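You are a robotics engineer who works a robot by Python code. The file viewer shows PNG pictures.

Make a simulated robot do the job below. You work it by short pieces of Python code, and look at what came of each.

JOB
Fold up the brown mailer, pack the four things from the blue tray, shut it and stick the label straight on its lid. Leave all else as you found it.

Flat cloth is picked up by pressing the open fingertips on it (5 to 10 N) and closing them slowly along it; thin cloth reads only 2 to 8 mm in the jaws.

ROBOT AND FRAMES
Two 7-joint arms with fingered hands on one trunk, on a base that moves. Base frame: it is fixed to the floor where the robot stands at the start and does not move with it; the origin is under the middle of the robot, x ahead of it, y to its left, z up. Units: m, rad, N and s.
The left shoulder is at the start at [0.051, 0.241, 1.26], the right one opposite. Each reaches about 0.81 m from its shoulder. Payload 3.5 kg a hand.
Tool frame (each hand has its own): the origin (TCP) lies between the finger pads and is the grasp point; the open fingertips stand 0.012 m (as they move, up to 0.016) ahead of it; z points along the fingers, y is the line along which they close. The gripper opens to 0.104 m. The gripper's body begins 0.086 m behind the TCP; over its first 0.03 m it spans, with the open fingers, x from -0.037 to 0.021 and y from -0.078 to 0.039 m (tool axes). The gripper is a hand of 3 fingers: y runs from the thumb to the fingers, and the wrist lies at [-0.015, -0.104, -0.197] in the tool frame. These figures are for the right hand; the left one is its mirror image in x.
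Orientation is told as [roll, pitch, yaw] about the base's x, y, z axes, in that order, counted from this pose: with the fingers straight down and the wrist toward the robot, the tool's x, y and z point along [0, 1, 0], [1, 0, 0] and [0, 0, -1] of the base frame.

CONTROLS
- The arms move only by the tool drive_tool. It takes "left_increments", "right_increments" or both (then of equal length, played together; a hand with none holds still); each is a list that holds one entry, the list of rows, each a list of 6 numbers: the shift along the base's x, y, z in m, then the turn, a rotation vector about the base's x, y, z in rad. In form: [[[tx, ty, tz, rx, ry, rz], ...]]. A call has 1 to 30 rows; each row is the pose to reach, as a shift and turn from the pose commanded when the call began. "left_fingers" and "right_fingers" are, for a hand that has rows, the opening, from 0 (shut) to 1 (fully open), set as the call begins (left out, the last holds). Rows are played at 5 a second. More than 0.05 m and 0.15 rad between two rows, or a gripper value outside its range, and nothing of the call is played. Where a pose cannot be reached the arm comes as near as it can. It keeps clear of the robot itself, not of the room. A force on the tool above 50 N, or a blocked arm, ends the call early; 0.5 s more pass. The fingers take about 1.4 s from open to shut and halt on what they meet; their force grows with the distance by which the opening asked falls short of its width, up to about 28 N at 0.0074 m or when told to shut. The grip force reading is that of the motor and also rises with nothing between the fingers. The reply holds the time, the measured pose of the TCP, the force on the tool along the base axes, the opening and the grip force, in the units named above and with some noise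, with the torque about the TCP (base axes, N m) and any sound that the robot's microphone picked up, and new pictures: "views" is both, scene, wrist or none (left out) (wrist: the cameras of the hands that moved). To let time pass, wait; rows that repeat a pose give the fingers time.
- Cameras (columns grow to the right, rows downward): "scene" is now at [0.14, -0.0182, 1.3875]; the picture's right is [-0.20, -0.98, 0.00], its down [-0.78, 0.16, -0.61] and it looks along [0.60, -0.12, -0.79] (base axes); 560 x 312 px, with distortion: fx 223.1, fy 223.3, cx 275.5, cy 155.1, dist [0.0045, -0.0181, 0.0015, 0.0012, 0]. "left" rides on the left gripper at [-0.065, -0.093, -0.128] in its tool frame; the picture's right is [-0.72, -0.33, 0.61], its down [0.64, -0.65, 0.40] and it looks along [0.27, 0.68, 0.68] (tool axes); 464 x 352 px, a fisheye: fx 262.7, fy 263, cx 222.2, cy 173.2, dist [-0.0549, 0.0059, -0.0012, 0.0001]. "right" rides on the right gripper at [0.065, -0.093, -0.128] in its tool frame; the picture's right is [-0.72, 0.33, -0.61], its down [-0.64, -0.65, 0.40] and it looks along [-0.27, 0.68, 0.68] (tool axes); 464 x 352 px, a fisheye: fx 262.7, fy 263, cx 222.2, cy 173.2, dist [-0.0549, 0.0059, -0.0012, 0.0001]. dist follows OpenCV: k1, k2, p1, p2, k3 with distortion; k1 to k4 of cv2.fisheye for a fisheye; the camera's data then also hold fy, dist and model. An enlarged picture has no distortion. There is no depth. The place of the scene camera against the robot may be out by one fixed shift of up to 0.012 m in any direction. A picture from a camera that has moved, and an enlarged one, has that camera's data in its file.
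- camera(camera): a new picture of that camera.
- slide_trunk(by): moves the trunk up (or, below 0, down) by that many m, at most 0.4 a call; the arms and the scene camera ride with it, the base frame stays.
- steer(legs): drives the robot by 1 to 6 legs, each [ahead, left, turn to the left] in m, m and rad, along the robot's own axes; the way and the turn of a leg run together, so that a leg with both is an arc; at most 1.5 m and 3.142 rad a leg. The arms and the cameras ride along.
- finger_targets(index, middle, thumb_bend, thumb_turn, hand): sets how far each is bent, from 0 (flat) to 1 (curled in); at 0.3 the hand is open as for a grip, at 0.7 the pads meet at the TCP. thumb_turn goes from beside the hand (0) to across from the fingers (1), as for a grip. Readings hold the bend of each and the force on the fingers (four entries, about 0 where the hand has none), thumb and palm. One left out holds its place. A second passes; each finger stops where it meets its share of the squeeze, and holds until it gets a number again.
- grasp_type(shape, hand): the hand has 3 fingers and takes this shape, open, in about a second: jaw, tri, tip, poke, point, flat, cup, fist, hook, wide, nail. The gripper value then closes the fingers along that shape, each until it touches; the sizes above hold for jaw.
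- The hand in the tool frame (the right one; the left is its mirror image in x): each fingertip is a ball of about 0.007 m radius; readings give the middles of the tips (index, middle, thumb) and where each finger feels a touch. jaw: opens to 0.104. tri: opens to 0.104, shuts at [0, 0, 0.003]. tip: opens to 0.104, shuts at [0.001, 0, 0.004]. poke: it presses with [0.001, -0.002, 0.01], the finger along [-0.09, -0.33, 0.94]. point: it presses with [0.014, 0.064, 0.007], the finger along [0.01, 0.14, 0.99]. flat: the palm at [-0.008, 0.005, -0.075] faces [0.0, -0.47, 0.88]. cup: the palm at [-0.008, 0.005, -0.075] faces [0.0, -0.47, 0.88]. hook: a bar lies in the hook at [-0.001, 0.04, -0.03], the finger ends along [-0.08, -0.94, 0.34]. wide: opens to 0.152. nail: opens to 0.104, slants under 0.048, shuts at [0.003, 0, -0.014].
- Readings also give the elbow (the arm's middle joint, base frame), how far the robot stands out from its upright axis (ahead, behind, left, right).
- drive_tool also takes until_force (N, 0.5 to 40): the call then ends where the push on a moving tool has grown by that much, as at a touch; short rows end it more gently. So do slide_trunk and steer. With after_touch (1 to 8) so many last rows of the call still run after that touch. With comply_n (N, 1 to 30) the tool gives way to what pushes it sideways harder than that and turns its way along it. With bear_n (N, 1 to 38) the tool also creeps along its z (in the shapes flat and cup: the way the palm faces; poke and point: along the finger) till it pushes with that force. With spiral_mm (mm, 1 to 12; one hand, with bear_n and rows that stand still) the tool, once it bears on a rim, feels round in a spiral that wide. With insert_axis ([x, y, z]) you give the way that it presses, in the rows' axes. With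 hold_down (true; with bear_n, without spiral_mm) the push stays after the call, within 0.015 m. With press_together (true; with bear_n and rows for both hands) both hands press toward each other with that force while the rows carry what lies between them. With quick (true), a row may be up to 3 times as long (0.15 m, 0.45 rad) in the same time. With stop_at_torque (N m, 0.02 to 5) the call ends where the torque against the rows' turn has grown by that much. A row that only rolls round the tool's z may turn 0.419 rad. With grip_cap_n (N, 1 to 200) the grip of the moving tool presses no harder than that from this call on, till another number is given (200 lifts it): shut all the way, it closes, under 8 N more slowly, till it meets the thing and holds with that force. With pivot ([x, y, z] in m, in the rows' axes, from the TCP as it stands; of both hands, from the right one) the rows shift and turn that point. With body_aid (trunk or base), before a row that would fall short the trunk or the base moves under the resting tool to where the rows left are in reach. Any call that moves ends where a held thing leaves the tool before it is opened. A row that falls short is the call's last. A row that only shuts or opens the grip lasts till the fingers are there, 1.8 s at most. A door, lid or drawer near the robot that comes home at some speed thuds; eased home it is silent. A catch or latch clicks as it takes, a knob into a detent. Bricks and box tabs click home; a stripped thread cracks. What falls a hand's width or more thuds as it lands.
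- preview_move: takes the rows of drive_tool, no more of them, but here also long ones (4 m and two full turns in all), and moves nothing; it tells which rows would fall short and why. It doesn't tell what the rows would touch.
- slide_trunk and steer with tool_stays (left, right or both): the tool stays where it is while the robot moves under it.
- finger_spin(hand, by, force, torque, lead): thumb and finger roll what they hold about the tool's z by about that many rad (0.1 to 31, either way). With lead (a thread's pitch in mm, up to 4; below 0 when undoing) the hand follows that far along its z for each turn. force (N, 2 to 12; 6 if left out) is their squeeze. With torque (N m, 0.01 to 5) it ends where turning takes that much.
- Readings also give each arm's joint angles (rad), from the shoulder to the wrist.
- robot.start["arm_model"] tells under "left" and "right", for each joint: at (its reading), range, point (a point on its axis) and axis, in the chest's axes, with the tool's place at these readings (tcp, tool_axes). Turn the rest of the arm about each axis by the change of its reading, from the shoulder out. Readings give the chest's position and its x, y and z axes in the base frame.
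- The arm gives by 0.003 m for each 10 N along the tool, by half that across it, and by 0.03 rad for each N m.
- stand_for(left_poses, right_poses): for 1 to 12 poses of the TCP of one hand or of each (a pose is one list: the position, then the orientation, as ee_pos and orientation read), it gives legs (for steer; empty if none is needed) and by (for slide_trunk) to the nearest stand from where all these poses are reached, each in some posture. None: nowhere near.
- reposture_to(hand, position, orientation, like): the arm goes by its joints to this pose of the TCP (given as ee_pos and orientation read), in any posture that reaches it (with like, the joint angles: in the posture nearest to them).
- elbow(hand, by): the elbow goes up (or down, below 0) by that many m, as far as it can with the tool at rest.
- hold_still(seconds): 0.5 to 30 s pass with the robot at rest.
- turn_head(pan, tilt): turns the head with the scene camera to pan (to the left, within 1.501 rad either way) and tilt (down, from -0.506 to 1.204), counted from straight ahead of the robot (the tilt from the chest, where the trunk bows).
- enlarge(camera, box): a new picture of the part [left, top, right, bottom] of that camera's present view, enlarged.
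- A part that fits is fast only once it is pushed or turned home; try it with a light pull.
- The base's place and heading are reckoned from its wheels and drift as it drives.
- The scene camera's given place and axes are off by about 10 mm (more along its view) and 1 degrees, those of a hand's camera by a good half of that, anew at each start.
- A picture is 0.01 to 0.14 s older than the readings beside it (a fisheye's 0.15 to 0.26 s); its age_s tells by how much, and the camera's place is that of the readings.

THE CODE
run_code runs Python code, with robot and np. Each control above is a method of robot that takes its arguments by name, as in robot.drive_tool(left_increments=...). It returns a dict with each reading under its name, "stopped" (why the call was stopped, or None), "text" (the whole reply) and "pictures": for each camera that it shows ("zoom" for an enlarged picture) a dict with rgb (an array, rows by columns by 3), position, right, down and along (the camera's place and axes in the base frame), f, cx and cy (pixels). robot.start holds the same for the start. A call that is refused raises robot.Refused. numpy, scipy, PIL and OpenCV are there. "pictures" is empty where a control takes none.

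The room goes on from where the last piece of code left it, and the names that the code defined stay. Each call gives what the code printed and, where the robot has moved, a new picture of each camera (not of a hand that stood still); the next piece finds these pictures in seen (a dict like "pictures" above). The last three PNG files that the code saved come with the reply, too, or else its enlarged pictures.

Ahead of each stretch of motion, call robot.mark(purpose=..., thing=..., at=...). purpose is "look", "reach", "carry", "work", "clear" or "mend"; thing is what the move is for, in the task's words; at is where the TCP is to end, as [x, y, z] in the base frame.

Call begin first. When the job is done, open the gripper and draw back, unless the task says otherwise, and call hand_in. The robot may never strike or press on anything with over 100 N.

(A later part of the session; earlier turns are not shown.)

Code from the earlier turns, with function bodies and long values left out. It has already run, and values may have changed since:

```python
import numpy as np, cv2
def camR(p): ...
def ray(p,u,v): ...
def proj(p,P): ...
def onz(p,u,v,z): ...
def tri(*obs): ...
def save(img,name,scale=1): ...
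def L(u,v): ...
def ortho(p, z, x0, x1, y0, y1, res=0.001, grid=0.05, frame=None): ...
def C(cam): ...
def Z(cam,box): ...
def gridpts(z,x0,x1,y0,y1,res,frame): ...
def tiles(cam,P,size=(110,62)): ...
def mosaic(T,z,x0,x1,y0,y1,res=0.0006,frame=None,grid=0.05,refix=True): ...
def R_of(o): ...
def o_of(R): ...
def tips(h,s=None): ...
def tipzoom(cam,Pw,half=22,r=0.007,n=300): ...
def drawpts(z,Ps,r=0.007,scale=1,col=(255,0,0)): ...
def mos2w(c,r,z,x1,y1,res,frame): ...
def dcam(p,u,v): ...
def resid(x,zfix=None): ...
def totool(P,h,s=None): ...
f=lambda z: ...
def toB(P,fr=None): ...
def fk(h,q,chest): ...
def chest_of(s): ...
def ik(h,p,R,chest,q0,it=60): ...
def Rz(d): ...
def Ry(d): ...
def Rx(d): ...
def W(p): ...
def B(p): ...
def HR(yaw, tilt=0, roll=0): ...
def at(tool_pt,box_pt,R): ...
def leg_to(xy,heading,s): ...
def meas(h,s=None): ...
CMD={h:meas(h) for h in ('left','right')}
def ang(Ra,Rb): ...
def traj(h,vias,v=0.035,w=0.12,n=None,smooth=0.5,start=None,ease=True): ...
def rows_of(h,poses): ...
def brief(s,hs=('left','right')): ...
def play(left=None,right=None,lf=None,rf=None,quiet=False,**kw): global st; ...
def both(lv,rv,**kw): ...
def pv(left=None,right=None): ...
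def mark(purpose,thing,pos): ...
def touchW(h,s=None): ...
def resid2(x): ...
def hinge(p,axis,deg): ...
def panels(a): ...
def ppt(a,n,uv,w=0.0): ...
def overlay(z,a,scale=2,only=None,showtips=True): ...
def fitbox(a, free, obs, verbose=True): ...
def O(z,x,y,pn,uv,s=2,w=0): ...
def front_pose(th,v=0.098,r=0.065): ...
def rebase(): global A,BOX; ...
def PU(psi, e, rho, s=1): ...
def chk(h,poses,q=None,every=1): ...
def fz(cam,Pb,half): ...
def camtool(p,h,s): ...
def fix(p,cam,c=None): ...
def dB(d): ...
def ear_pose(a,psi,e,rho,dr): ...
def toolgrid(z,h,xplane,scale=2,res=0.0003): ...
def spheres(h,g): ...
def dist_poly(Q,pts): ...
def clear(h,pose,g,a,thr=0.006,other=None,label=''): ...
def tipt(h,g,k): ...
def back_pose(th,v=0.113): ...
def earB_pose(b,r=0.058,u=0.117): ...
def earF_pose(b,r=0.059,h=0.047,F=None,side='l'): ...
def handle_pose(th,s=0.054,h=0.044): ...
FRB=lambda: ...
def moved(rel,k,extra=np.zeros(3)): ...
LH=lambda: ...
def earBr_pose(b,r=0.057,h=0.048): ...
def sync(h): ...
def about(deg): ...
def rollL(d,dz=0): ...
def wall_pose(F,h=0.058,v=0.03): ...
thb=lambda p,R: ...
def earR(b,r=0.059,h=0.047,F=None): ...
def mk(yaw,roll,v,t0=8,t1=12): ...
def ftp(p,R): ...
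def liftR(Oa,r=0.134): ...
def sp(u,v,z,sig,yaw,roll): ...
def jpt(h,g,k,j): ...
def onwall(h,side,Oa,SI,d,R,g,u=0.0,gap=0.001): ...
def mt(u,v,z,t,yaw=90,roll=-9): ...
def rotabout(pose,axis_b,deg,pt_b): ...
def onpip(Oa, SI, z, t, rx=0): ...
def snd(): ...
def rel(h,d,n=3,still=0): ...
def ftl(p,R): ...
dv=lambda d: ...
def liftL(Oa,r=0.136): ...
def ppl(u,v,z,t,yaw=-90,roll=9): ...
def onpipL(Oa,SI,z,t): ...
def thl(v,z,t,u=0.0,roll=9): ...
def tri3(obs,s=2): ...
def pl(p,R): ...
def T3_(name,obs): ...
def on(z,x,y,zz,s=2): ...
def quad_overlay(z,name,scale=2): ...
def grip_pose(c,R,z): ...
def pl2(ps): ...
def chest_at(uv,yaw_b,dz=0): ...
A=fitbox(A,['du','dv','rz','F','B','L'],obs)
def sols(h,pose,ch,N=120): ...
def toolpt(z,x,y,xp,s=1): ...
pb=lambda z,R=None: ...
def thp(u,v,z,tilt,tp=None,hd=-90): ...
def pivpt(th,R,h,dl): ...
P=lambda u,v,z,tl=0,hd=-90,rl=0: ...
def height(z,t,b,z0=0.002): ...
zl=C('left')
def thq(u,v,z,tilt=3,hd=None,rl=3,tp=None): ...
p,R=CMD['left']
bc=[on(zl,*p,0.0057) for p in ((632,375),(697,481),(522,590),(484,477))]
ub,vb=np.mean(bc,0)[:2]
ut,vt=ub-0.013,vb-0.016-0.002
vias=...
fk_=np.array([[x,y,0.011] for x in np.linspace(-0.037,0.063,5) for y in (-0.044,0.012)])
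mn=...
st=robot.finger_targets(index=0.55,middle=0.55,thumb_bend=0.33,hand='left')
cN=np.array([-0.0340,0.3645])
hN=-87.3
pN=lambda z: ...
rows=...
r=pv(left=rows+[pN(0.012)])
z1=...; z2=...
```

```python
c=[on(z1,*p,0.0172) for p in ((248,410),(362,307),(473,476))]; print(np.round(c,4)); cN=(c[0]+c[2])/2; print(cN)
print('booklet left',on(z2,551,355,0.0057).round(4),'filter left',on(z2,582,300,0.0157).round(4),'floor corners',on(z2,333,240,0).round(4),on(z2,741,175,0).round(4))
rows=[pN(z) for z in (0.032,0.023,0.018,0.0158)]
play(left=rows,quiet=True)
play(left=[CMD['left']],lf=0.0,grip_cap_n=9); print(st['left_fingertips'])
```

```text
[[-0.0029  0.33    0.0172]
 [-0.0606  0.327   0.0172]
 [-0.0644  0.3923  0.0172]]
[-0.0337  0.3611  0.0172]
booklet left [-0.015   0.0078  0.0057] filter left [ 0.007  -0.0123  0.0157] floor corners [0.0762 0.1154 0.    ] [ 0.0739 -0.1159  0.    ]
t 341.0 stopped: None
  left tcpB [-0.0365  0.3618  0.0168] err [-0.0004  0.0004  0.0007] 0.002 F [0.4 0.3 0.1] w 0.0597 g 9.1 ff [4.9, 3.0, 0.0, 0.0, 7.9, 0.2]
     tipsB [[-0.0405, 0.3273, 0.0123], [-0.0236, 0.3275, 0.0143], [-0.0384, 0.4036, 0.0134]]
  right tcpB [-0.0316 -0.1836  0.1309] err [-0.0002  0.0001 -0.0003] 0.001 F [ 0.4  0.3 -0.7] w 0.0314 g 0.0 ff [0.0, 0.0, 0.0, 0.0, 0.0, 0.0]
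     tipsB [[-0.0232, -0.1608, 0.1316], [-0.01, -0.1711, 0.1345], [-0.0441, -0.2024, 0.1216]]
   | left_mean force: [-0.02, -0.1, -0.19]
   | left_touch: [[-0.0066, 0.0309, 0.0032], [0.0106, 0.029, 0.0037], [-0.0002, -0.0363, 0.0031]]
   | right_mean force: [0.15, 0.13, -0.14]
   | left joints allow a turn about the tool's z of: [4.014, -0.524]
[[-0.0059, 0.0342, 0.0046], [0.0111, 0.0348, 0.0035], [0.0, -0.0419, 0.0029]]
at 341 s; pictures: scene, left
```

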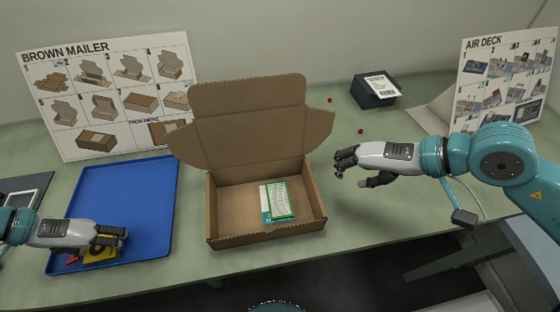

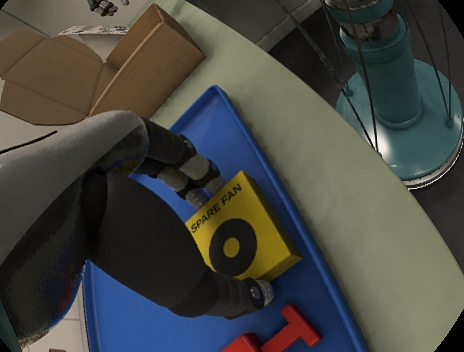

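```python
ut,vt=-0.002,0.0455
clear('left',P(ut,vt,0.018,2.5,-90,3),0.72,A,thr=0.012,label='place')
p0_=B(CMD['left'][0])
vias=[P(p0_[0],p0_[1],0.045,0.6,hN,3),P(-0.025,0.30,0.100,1,-88,3),P(-0.012,0.20,0.116,2,-90,3),P(-0.006,0.075,0.114,2,-90,3),P(ut,vt+0.001,0.100,2.5,-90,3),P(ut,vt,0.060,2.5,-90,3),P(ut,vt,0.026,2.5,-90,3)]
rows=traj('left',vias,v=[0.025,0.04,0.045,0.045,0.03,0.03,0.025],w=0.12,smooth=0.4)+[P(ut,vt,0.021,2.5,-90,3),P(ut,vt,0.0185,2.5,-90,3)]
fk_=np.array([[x,y,0.0148] for x in np.linspace(-0.027,0.031,3) for y in np.linspace(-0.037,0.030,5)])
mn=9; bad=False
for k in range(len(rows)-3):
    Qb=B(rows[k][0]+fk_@rows[k][1].T); mn=min(mn,min(dist_poly((Qb-T_[:3,3])@T_[:3,:3],pts).min() for pn,(T_,pts) in panels(A).items() if not pn.startswith('slot')))
    res=clear('left',rows[k],0.66,A,thr=0.010,label=str(k)); bad|=any(v<3 for v in res.values())
print('fan clearance',mn)
r=pv(left=rows)
if 'every row' in r['text'] and mn>0.012 and not bad:
    mark('carry','spare fan',rows[-1][0])
    play(left=rows); print(st['left_fingertips'])
    z2=fz('scene',(0.0,0.0,0.02),65); save(z2['rgb'],'z2.png',2)
```

```text
place {'t_tip|base': 6, 't_tip|table': 9, 'i_tip|base': 10, 'm_tip|base': 10, 't_dist|base': 11}
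0 {}
1 {}
2 {}
3 {}
4 {}
5 {}
6 {}
7 {}
8 {}
9 {}
10 {}
11 {}
12 {}
fan clearance 0.019793816177997248
PREVIEW 16 rows: every row is in reach
left fingertips at the last pose, as now bent (base frame): [[0.617, 0.131, 0.817], [0.634, 0.134, 0.818], [0.602, 0.206, 0.815]]
t 344.6 stopped: None
  left tcpB [-0.0013  0.0445  0.018 ] err [ 0.0007 -0.001  -0.0005] 0.003 F [-0.1  0.  -0.3] w 0.0608 g 8.9 ff [4.8, 3.0, 0.0, 0.0, 7.6, 0.0]
     tipsB [[-0.0071, 0.0102, 0.0147], [0.0097, 0.0107, 0.0163], [-0.0011, 0.0863, 0.0132]]
  right tcpB [-0.0317 -0.1837  0.1309] err [-0.0002 -0.     -0.0003] 0.001 F [0.7 0.4 0.8] w 0.0314 g 0.0 ff [0.1, 0.0, 0.0, 0.0, 0.0, 0.1]
     tipsB [[-0.0232, -0.1609, 0.1316], [-0.01, -0.1712, 0.1345], [-0.0442, -0.2025, 0.1216]]
   | left_touch: [[-0.0057, 0.0286, 0.0043], [0.0112, 0.0284, 0.0046], [0.0, -0.036, 0.0028]]
   | left joints allow a turn about the tool's z of: [5.236, -0.698]
[[-0.0059, 0.0342, 0.0046], [0.0109, 0.0337, 0.0038], [0.0, -0.0419, 0.0029]]
at 345 s; pictures: scene, left, z2.png
```

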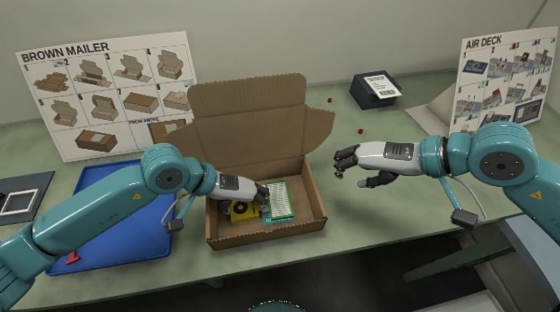

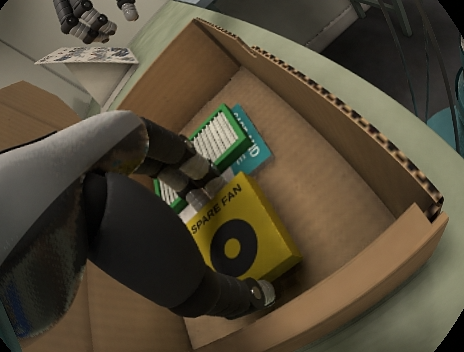

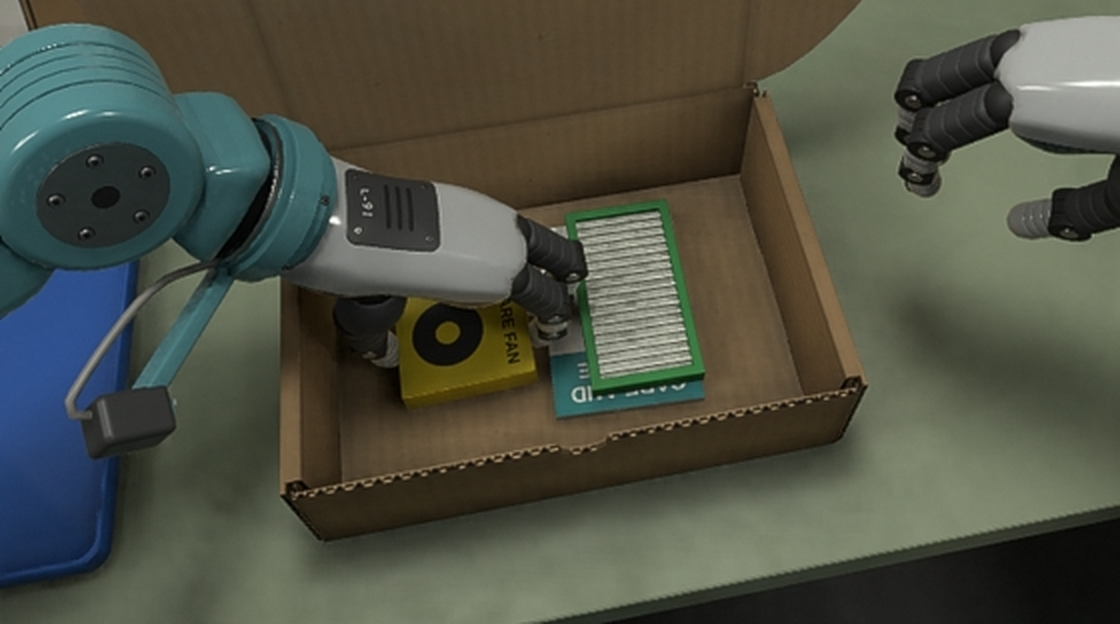

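```python
mark('clear','spare fan',W((ut,vt,0.11)))
play(left=[P(ut,vt,0.0172,2.5,-90,3),P(ut,vt+0.001,0.0172,2.5,-90,3),P(ut,vt+0.001,0.022,2.5,-90,3),P(ut,vt+0.001,0.040,2.5,-90,3),P(ut,vt+0.001,0.070,2.5,-90,3),P(ut-0.003,vt+0.004,0.100,2.5,-90,3)],lf=0.72,quiet=True,grip_cap_n=200)
hF=-73.0; TH=np.array([0.0003,-0.052,0.0027])
pre=thq(-0.0183,0.4645,0.034,2.2)
rows=traj('left',[P(-0.012,0.10,0.116,2,-88,3),P(-0.014,0.24,0.112,2,-82,3),P(-0.008,0.385,0.075,2,-75,3),pre],v=[0.045,0.045,0.04,0.03],w=0.12)
r=pv(left=rows+[thq(-0.0183,0.4645,0.007,2.2)])
if 'every row' in r['text']:
    mark('reach','float',thq(-0.0183,0.4645,0.009,2.2)[0])
    play(left=rows,lf=0.86,quiet=True)
    st=robot.finger_targets(index=0.61,middle=0.61,hand='left'); brief(st,['left']); print(st['left_fingertips'],st['left_bend'])
    z1=fz('left',(-0.015,0.445,0.012),110); save(z1['rgb'],'z1.png',2)
    z2=fz('scene',(0.0,0.0,0.02),65); save(z2['rgb'],'z2.png',2)
```

```text
PREVIEW 12 rows: every row is in reach
left fingertips at the last pose, as now bent (base frame): [[0.529, 0.48, 0.811], [0.543, 0.489, 0.812], [0.485, 0.559, 0.809]]
t 350.1 stopped: None
  left tcpB [-0.0023  0.4129  0.0396] err [ 0.0009 -0.0011  0.0007] 0.004 F [0.8 0.8 0. ] w 0.0571 g 0.1 ff [0.0, 0.1, 0.0, 0.0, 0.1, 0.0]
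     tipsB [[-0.0023, 0.3935, 0.0357], [0.0145, 0.3982, 0.0374], [-0.0171, 0.4636, 0.0355]]
   | left_mean force: [-0.03, -0.08, -0.12]
   | right_mean force: [-0.11, -0.02, 0.19]
[[-0.0058, 0.0185, 0.0042], [0.0117, 0.0189, 0.0035], [0.0004, -0.0529, 0.0023]] [0.6, 0.61, 0.36, 0.98]
at 350 s; pictures: scene, left, z1.png, z2.png
```

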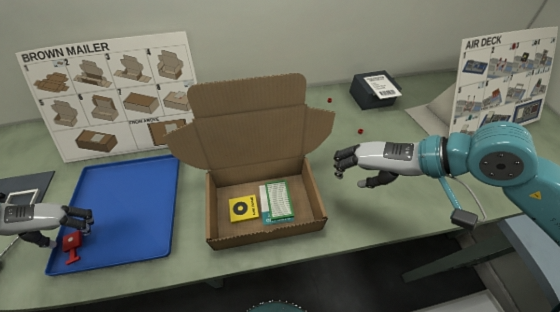

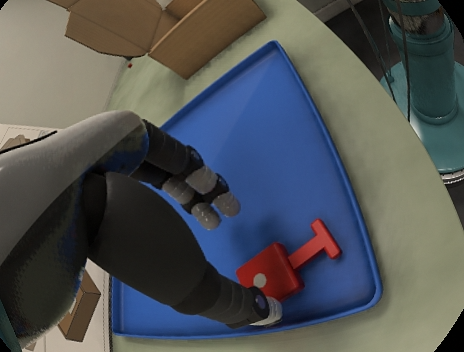

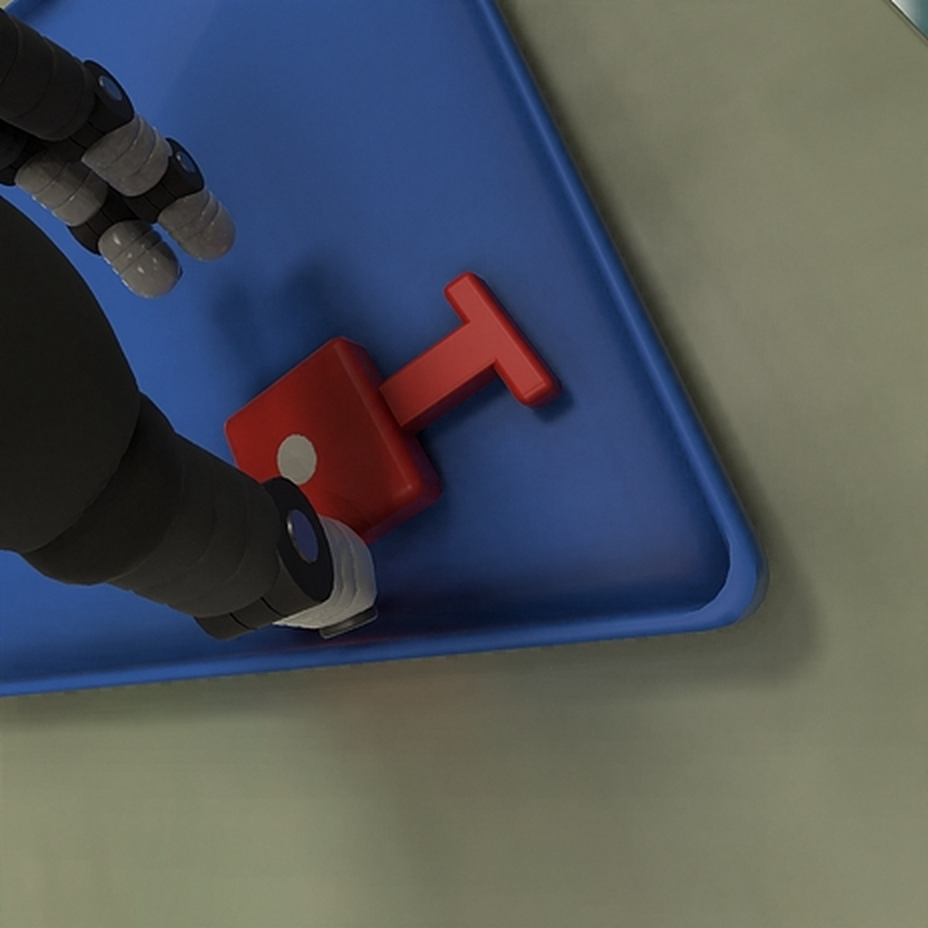

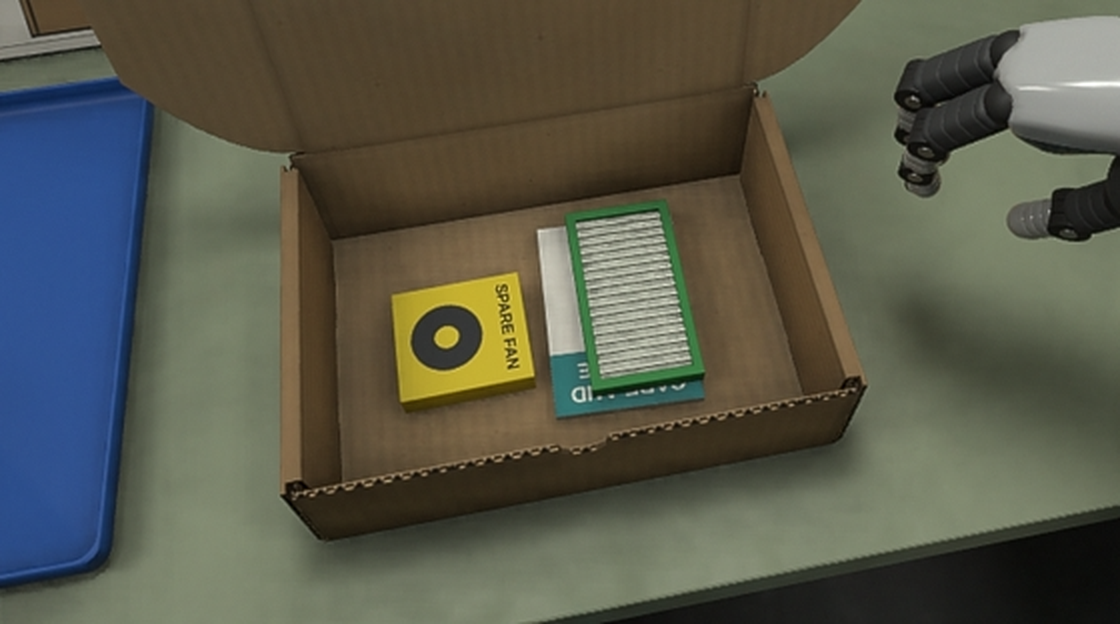

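```python
c=[on(z1,*p,0.0122) for p in ((222,426),(339,334),(424,497),(296,459))]; print(np.round(c,4))
print('rim inner',on(z1,300,652,0.016).round(4),on(z1,600,619,0.016).round(4))
d=c[0]-c[1]; d/=np.linalg.norm(d); n=np.array([-d[1],d[0],0]); print(np.degrees(np.arctan2(d[1],d[0])))
tp=c[2]+d*0.0125+n*0.0080; print('thumb',tp)
assert np.linalg.norm(tp[:2]-[-0.0183,0.4645])<0.005
rows=[thq(tp[0],tp[1],z,2.2) for z in (0.027,0.021,0.016,0.012,0.0095,0.0075,0.0055)]
play(left=rows,until_force=3,grip_cap_n=8); print(st['left_fingertips'],st['left_bend'])
z1=fz('left',(-0.015,0.445,0.012),110); save(z1['rgb'],'z1.png',2)
```

```text
[[ 0.0183  0.4279  0.0122]
 [-0.0174  0.4171  0.0122]
 [-0.027   0.4522  0.0122]
 [-0.0005  0.4395  0.0122]]
rim inner [0.0037 0.4732 0.016 ] [-0.0511  0.4739  0.016 ]
16.813954624611995
thumb [-0.0173  0.4634  0.0122]
t 352.1 stopped: stopped in row 7 (left hand): the force on the tool changed by as much as was asked; the commanded pose now lies on the row's line, as far along as the tool got
  left tcpB [-0.0032  0.4138  0.0145] err [-0.0005  0.0001  0.0043] 0.004 F [-0.  -0.5  1.4] w 0.0575 g 0.7 ff [0.0, 0.1, 0.0, 0.0, 0.3, 0.0]
     tipsB [[-0.0023, 0.3942, 0.0116], [0.0136, 0.3991, 0.0123], [-0.018, 0.4645, 0.0104]]
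  right tcpB [-0.0317 -0.1837  0.1309] err [-0.0002 -0.     -0.0003] 0.001 F [-0.2  0.7  0.2] w 0.0314 g 0.1 ff [0.0, 0.1, 0.0, 0.1, 0.1, 0.0]
     tipsB [[-0.0232, -0.1609, 0.1316], [-0.01, -0.1712, 0.1345], [-0.0442, -0.2025, 0.1216]]
   | left_touch: [-, -, [0.0004, -0.0532, 0.0098]]
   | left joints allow a turn about the tool's z of: [4.189, -0.524]
   | stopped in row 7 (left hand): the force on the tool changed by as much as was asked; the commanded pose now lies on the row's line, as far along as the tool got
[[-0.005, 0.0189, 0.0033], [0.0117, 0.0189, 0.0035], [0.0004, -0.0529, 0.0023]] [0.6, 0.61, 0.36, 0.98]
at 352 s; pictures: scene, left, z1.png
```

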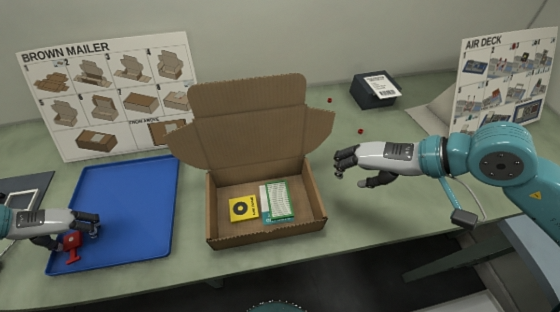

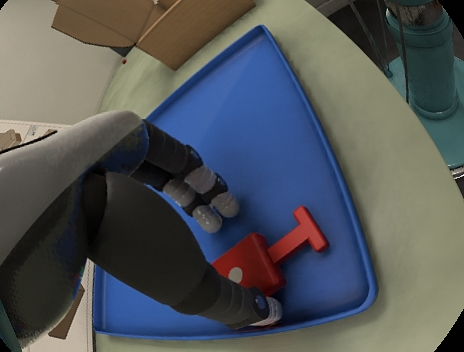

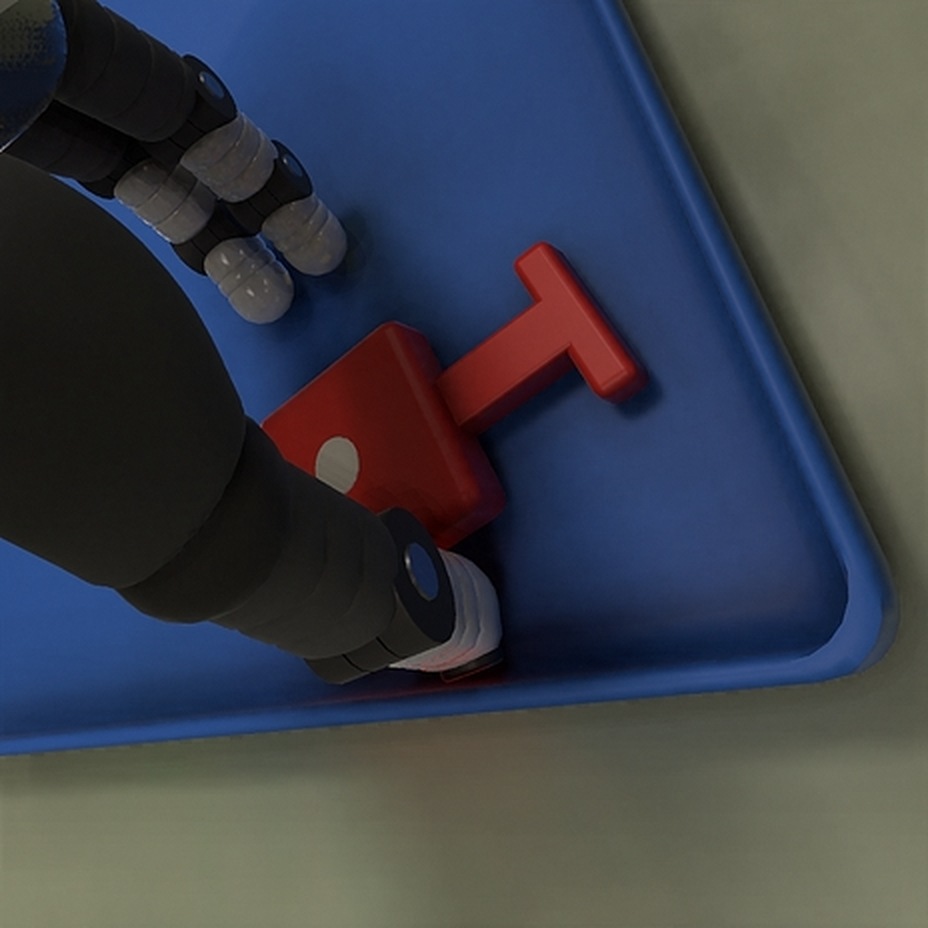

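```python
play(left=[thq(tp[0]+0.0005,tp[1]-0.002,0.0092,1.3)]*2,quiet=True)
st=robot.finger_targets(index=0.78,middle=0.78,thumb_bend=0.50,hand='left'); print(st['left_fingertips'],st['left_finger forces'])
if st['left_finger forces'][0]+st['left_finger forces'][1]<4:
    st=robot.hold_still(seconds=0.8)
brief(st,['left']); print(st['left_fingertips'],st['left_bend'])
z1=fz('left',(-0.012,0.435,0.012),110); save(z1['rgb'],'z1.png',2)
```

```text
[[-0.0069, 0.0177, 0.0048], [0.0096, 0.0044, -0.0023], [-0.0021, -0.0406, 0.0041]] [2.1, 3.9, 0.0, 0.1, 6.1, 0.1]
t 354.3 stopped: None
  left tcpB [-0.0014  0.4119  0.0157] err [0.0008 0.0003 0.0026] 0.004 F [ 1.3 -0.2  4. ] w 0.0437 g 5.6 ff [2.1, 3.9, 0.0, 0.1, 6.1, 0.1]
     tipsB [[-0.0026, 0.393, 0.0109], [0.0089, 0.4105, 0.0186], [-0.0149, 0.4502, 0.0106]]
   | left_mean force: [0.44, 0.58, 3.7]
   | left_touch: [[-0.0117, 0.018, 0.0127], [0.0104, 0.0005, -0.0009], [-0.0024, -0.0388, 0.006]]
   | right_mean force: [0.3, -0.24, -0.03]
[[-0.0069, 0.0177, 0.0048], [0.0096, 0.0044, -0.0023], [-0.0021, -0.0406, 0.0041]] [0.61, 0.72, 0.46, 0.99]
at 354 s; pictures: scene, left, z1.png
```

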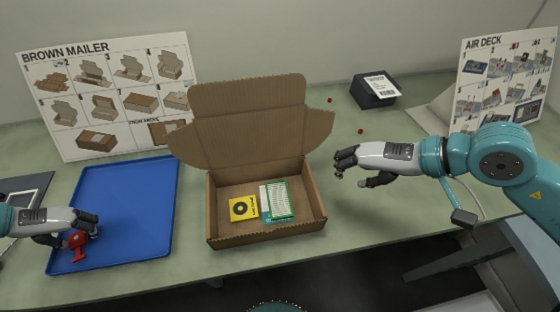

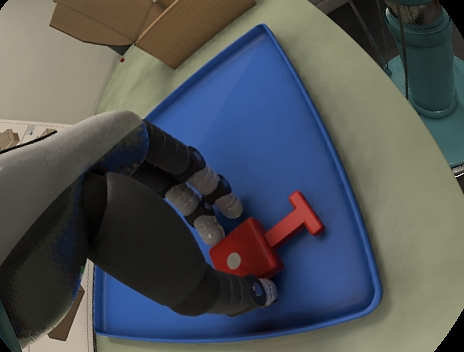

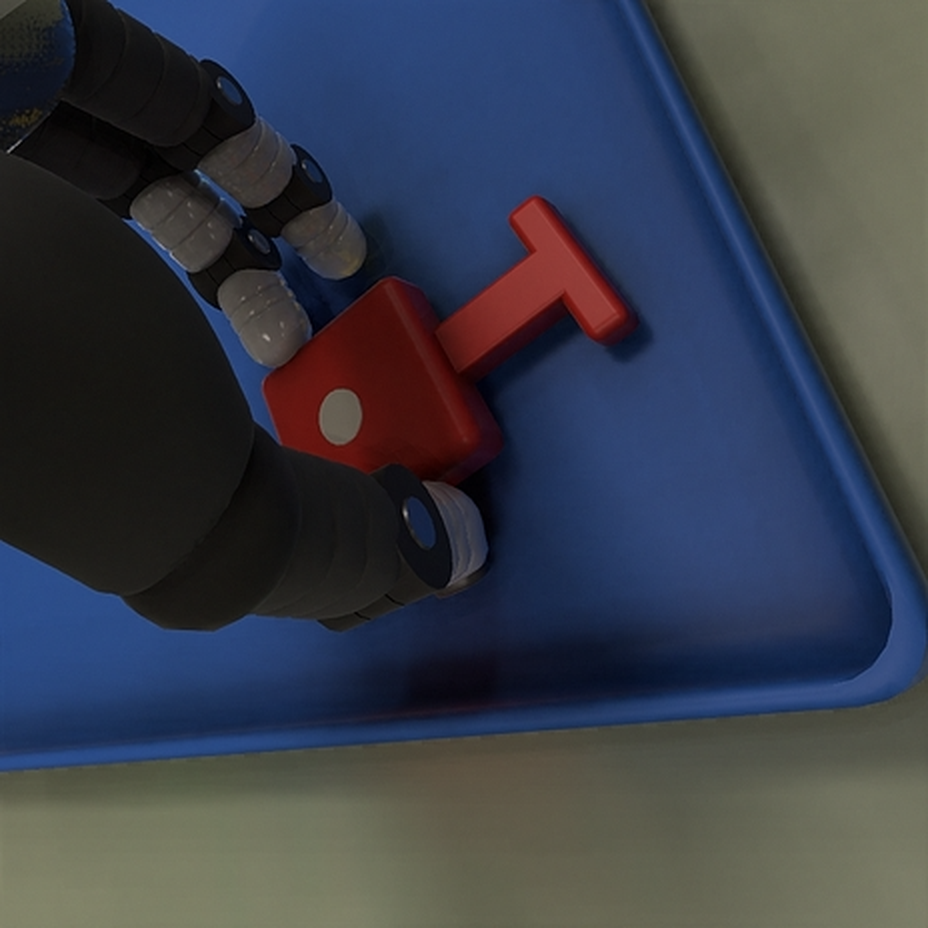

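```python
mark('carry','float',W((0.0,0.035,0.03)))
p,R=CMD['left']
play(left=[(p+[0,0,z],R) for z in (0.002,0.004,0.005,0.005,0.005)]); print(st['left_fingertips'],st['left_bend'])
z1=fz('left',(-0.012,0.435,0.012),110); save(z1['rgb'],'z1.png',2)
z2=fz('scene',(-0.012,0.435,0.015),16); save(z2['rgb'],'z2.png',2)
```

```text
t 355.4 stopped: None
  left tcpB [-0.0027  0.4138  0.0187] err [-0.0006  0.0021  0.0006] 0.002 F [ 0.2  0.4 -0.3] w 0.0422 g 4.1 ff [0.0, 4.1, 0.0, 0.0, 4.0, 0.0]
     tipsB [[-0.006, 0.3962, 0.0136], [0.0088, 0.412, 0.0214], [-0.0173, 0.4519, 0.0139]]
  right tcpB [-0.0317 -0.1837  0.131 ] err [-0.0002 -0.     -0.0002] 0.001 F [ 1.2 -0.2 -0.2] w 0.0314 g 0.1 ff [0.0, 0.0, 0.0, 0.0, 0.0, 0.0]
     tipsB [[-0.0232, -0.1609, 0.1317], [-0.01, -0.1712, 0.1346], [-0.0442, -0.2025, 0.1217]]
   | left_mean force: [-0.25, -0.17, -0.54]
   | left_touch: [-, [0.0098, 0.0009, -0.0021], [-0.0015, -0.0352, 0.0027]]
   | right_mean force: [0.04, -0.15, 0.29]
   | left joints allow a turn about the tool's z of: [4.189, -0.524]
[[-0.0085, 0.0157, 0.005], [0.0106, 0.0051, -0.002], [-0.0031, -0.0408, 0.0037]] [0.63, 0.72, 0.47, 0.98]
at 355 s; pictures: scene, left, z1.png, z2.png
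```

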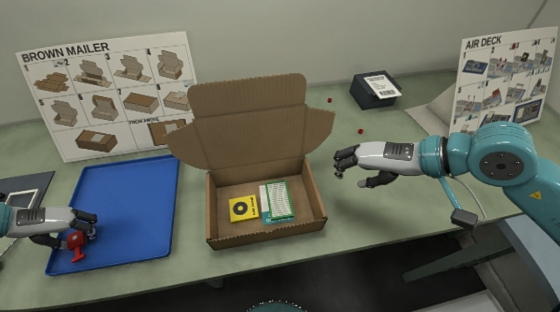

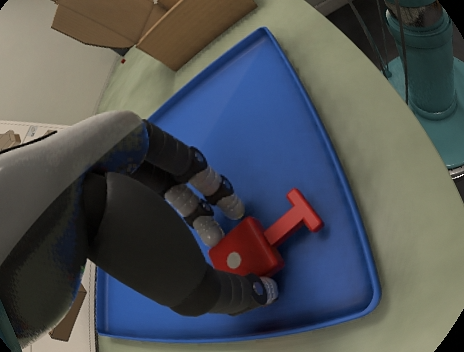

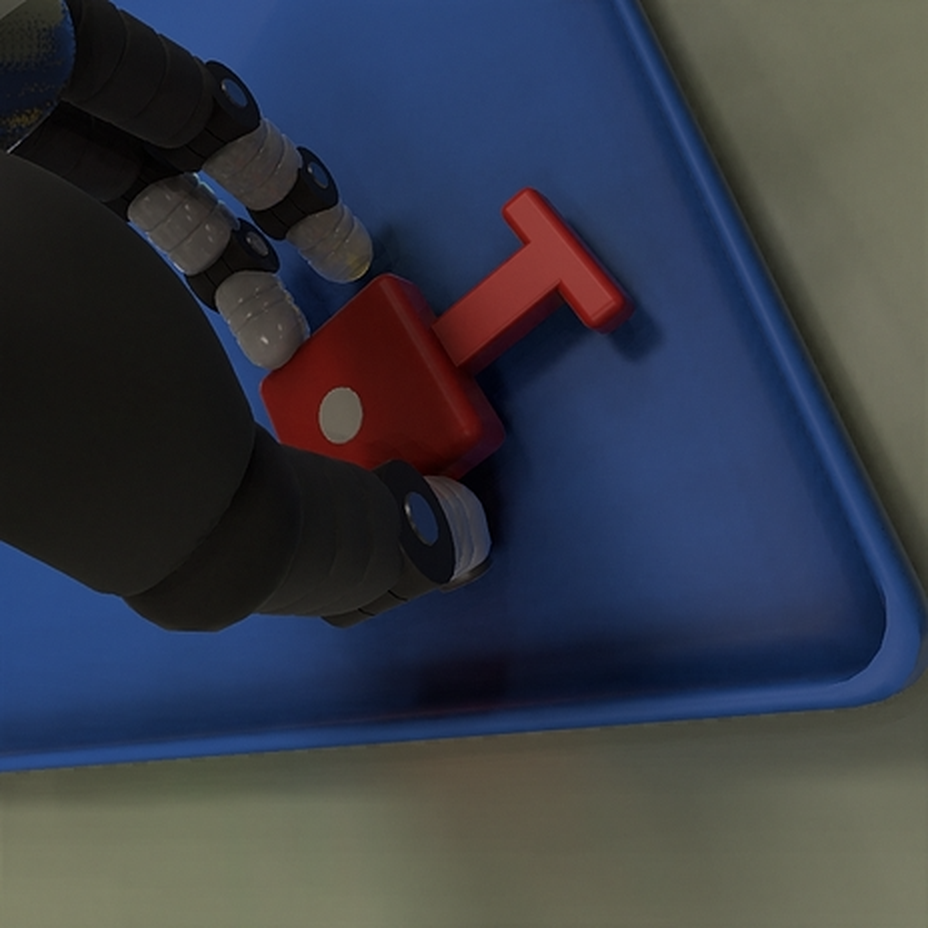

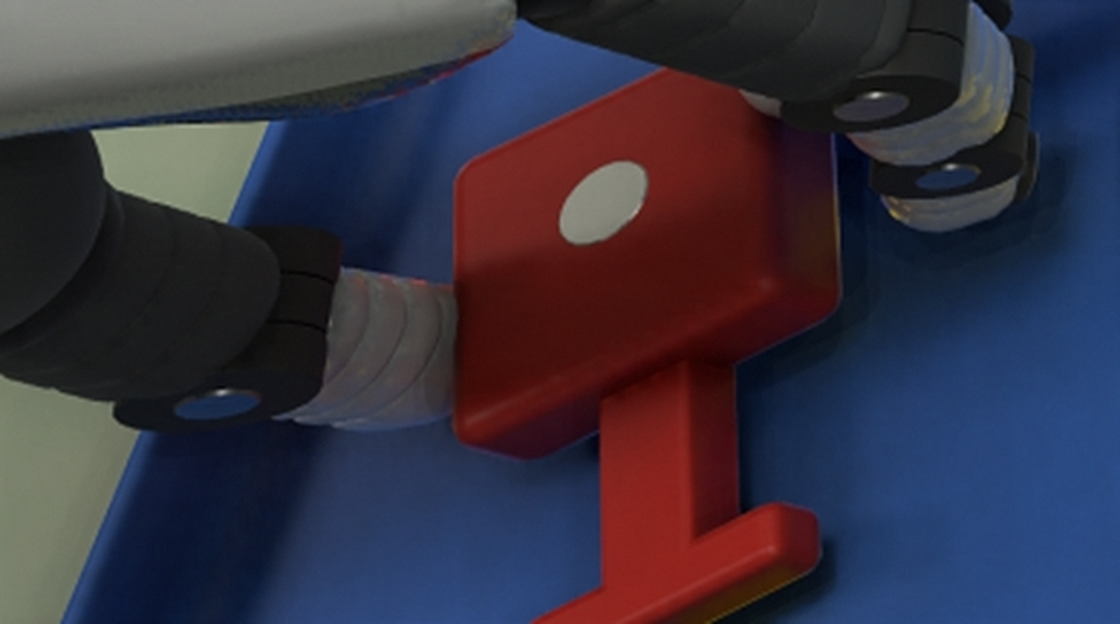

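```python
st=robot.finger_targets(index=0.71,hand='left'); brief(st,['left']); print(st['left_fingertips'],st['left_bend'])
z1=fz('left',(-0.012,0.435,0.012),110); save(z1['rgb'],'z1.png',2)
z2=fz('scene',(-0.012,0.435,0.015),16); save(z2['rgb'],'z2.png',2)
```

```text
t 356.3 stopped: None
  left tcpB [-0.0027  0.4138  0.0185] err [-0.0004  0.0013  0.0002] 0.001 F [-0.6  0.5  0. ] w 0.0356 g 4.0 ff [0.0, 4.1, 0.0, 0.0, 4.3, 0.1]
     tipsB [[-0.0052, 0.4038, 0.0148], [0.0088, 0.412, 0.0212], [-0.0173, 0.4519, 0.0137]]
   | left_mean force: [0.29, 0.05, -0.12]
   | left_touch: [-, [0.0104, 0.0001, -0.0022], [-0.0034, -0.0346, 0.0032]]
   | right_mean force: [0.11, -0.09, -0.02]
[[-0.0055, 0.0087, 0.0036], [0.0106, 0.0051, -0.002], [-0.0031, -0.0408, 0.0037]] [0.69, 0.72, 0.47, 0.98]
at 356 s; pictures: scene, left, z1.png, z2.png
```

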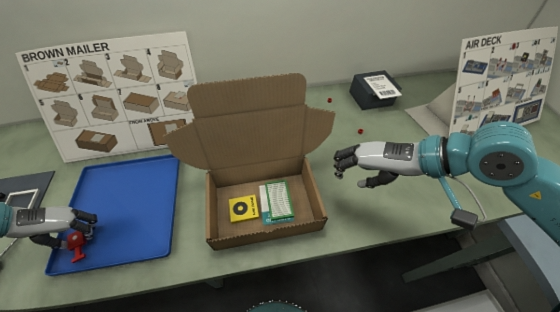

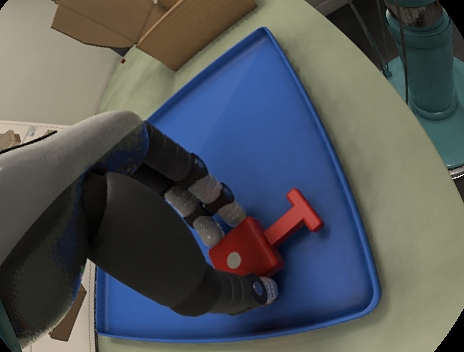

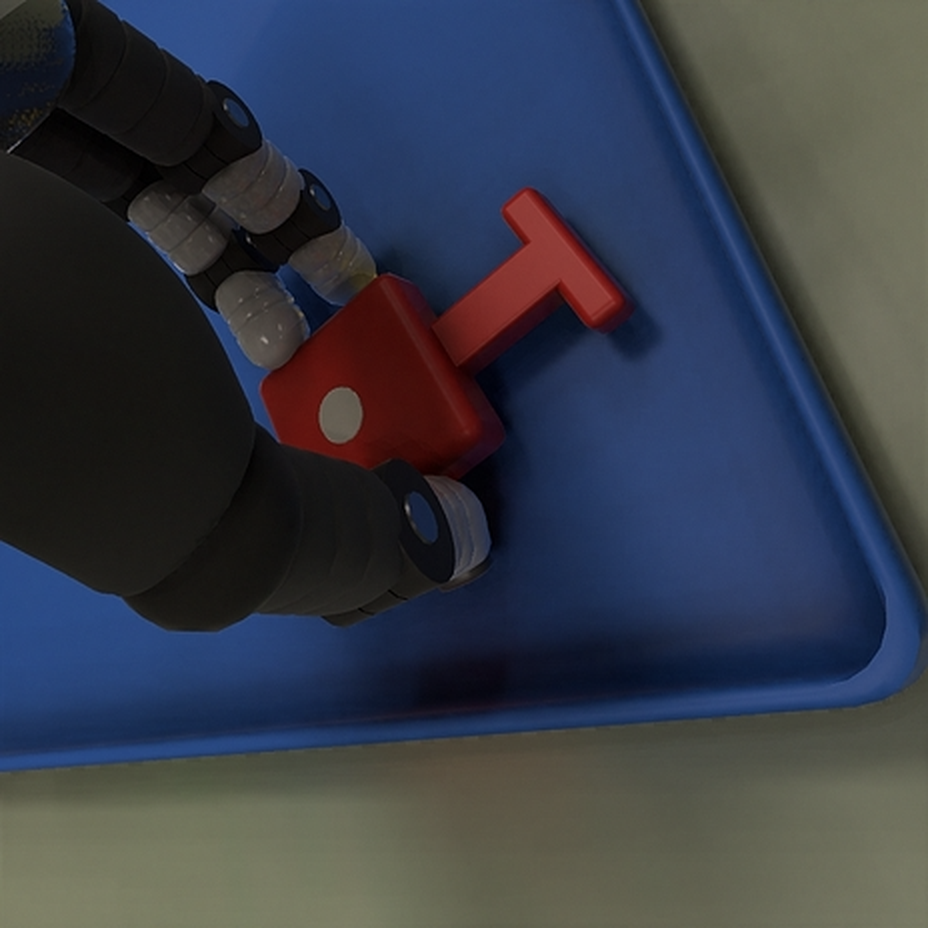

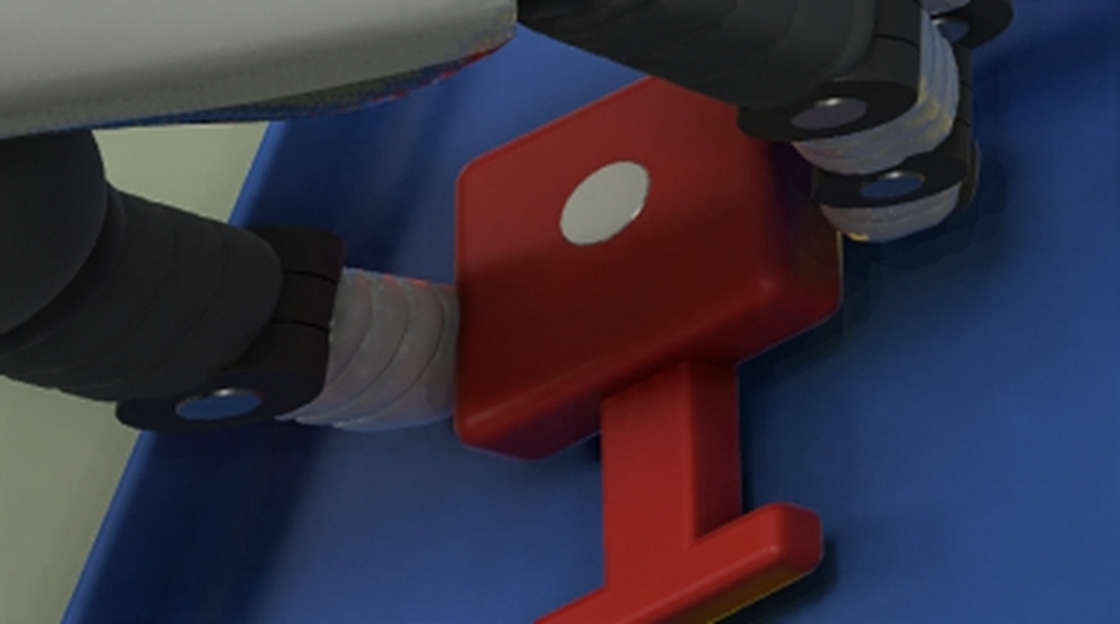

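```python
ut,vt=0.002,0.029
p0_=B(CMD['left'][0])
vias=[P(p0_[0],p0_[1]-0.003,0.042,1.3,-73,3),P(-0.006,0.31,0.095,1,-80,3),P(-0.008,0.20,0.114,1,-87,3),P(-0.003,0.06,0.112,0,-90,3),P(ut,vt+0.002,0.090,0,-90,3),P(ut,vt,0.040,-1,-90,3)]
rows=traj('left',vias,v=[0.022,0.04,0.045,0.045,0.03,0.025],w=0.12,smooth=0.4)+[P(ut,vt,0.033,-1,-90,3),P(ut,vt,0.030,-1,-90,3)]
bad=False
for k in range(len(rows)-3):
    res=clear('left',rows[k],0.66,A,thr=0.008,label=str(k)); bad|=any(v<3 for v in res.values())
r=pv(left=rows)
if 'every row' in r['text'] and not bad:
    mark('carry','float',rows[-1][0])
    play(left=rows); print(st['left_fingertips'])
    z2=fz('scene',(0.0,0.0,0.02),65); save(z2['rgb'],'z2.png',2)
```

```text
0 {}
1 {}
2 {}
3 {}
4 {}
5 {}
6 {}
7 {}
8 {}
9 {}
10 {}
11 {}
12 {}
PREVIEW 16 rows: every row is in reach
left fingertips at the last pose, as now bent (base frame): [[0.619, 0.141, 0.827], [0.634, 0.149, 0.834], [0.608, 0.19, 0.828]]
t 359.8 stopped: None
  left tcpB [0.0018 0.0277 0.0306] err [-0.0002 -0.0013  0.0006] 0.005 F [ 0.1 -0.7  0.1] w 0.0347 g 4.5 ff [0.3, 3.9, 0.1, 0.0, 4.1, 0.1]
     tipsB [[-0.0035, 0.0191, 0.0266], [0.0122, 0.0226, 0.0331], [-0.0011, 0.0686, 0.0273]]
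  right tcpB [-0.0317 -0.1837  0.1309] err [-0.0002 -0.     -0.0003] 0.001 F [-0.   1.  -0.3] w 0.0314 g 0.0 ff [0.1, 0.0, 0.0, 0.1, 0.1, 0.0]
     tipsB [[-0.0232, -0.1609, 0.1316], [-0.01, -0.1712, 0.1345], [-0.0442, -0.2025, 0.1216]]
   | left_touch: [[-0.0106, 0.0098, 0.0121], [0.01, 0.0004, -0.0024], [-0.0017, -0.0354, 0.0037]]
   | left joints allow a turn about the tool's z of: [6.283, -0.524]
[[-0.0055, 0.0087, 0.0036], [0.0106, 0.0051, -0.002], [-0.0031, -0.0408, 0.0037]]
at 360 s; pictures: scene, left, z2.png
```

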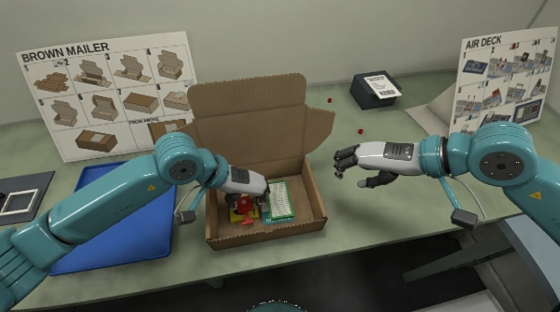

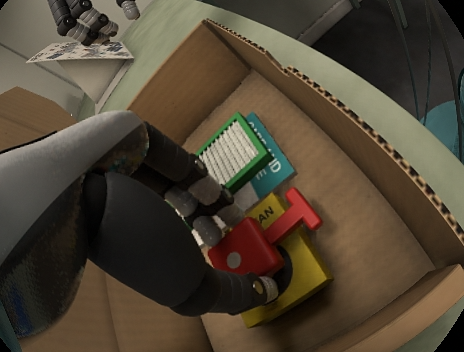

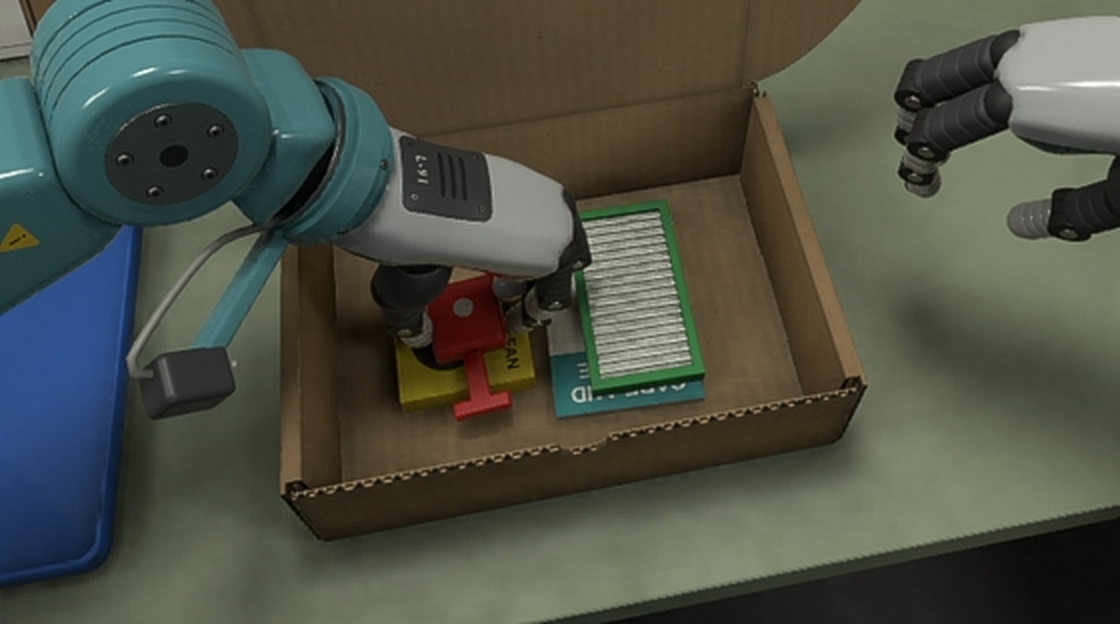

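```python
mark('clear','float',W((-0.01,0.17,0.19)))
rows=[P(ut,vt,0.0298,-1,-90,3),P(ut,vt+0.001,0.030,-1,-90,3),P(ut,vt+0.002,0.036,-1,-90,3)]
rows+=traj('left',[P(ut-0.002,vt+0.004,0.095,0,-90,3),P(-0.012,0.09,0.15,3,-94,2),P(-0.015,0.19,0.20,8,-100,0)],v=[0.035,0.045,0.045],w=0.12,start=rows[-1])
for k in range(3,len(rows),1): clear('left',rows[k],0.74,A,thr=0.008,label=str(k))
r=pv(left=rows)
if 'every row' in r['text']:
    play(left=rows,lf=0.74,grip_cap_n=200); snd()
    z2=fz('scene',(0.0,0.0,0.02),65); save(z2['rgb'],'z2.png',2)
    z3=fz('scene',(0.09,0.0,0.19),100); save(z3['rgb'],'z3.png',2)
```

```text
3 {}
4 {}
5 {}
6 {}
7 {}
8 {}
9 {}
PREVIEW 10 rows: every row is in reach
left fingertips at the last pose, as now bent (base frame): [[0.556, 0.291, 0.999], [0.573, 0.298, 1.004], [0.554, 0.341, 0.992]]
t 362.2 stopped: None
  left tcpB [-0.015   0.1915  0.1983] err [-0.      0.0015 -0.0017] 0.005 F [-0.2  1.2  0.9] w 0.0763 g 0.0 ff [0.0, 0.1, 0.0, 0.0, 0.0, 0.0]
     tipsB [[-0.0286, 0.1466, 0.2003], [-0.0122, 0.1453, 0.2011], [-0.0068, 0.2364, 0.1894]]
  right tcpB [-0.0317 -0.1836  0.1309] err [-0.0003  0.0001 -0.0003] 0.001 F [-0.5 -0.5  0.1] w 0.0314 g 0.0 ff [0.1, 0.0, 0.0, 0.0, 0.1, 0.0]
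     tipsB [[-0.0232, -0.1608, 0.1317], [-0.0101, -0.1711, 0.1345], [-0.0442, -0.2024, 0.1216]]
   | left joints allow a turn about the tool's z of: [4.014, -0.524]
SOUND: []
at 362 s; pictures: scene, left, z2.png, z3.png
```

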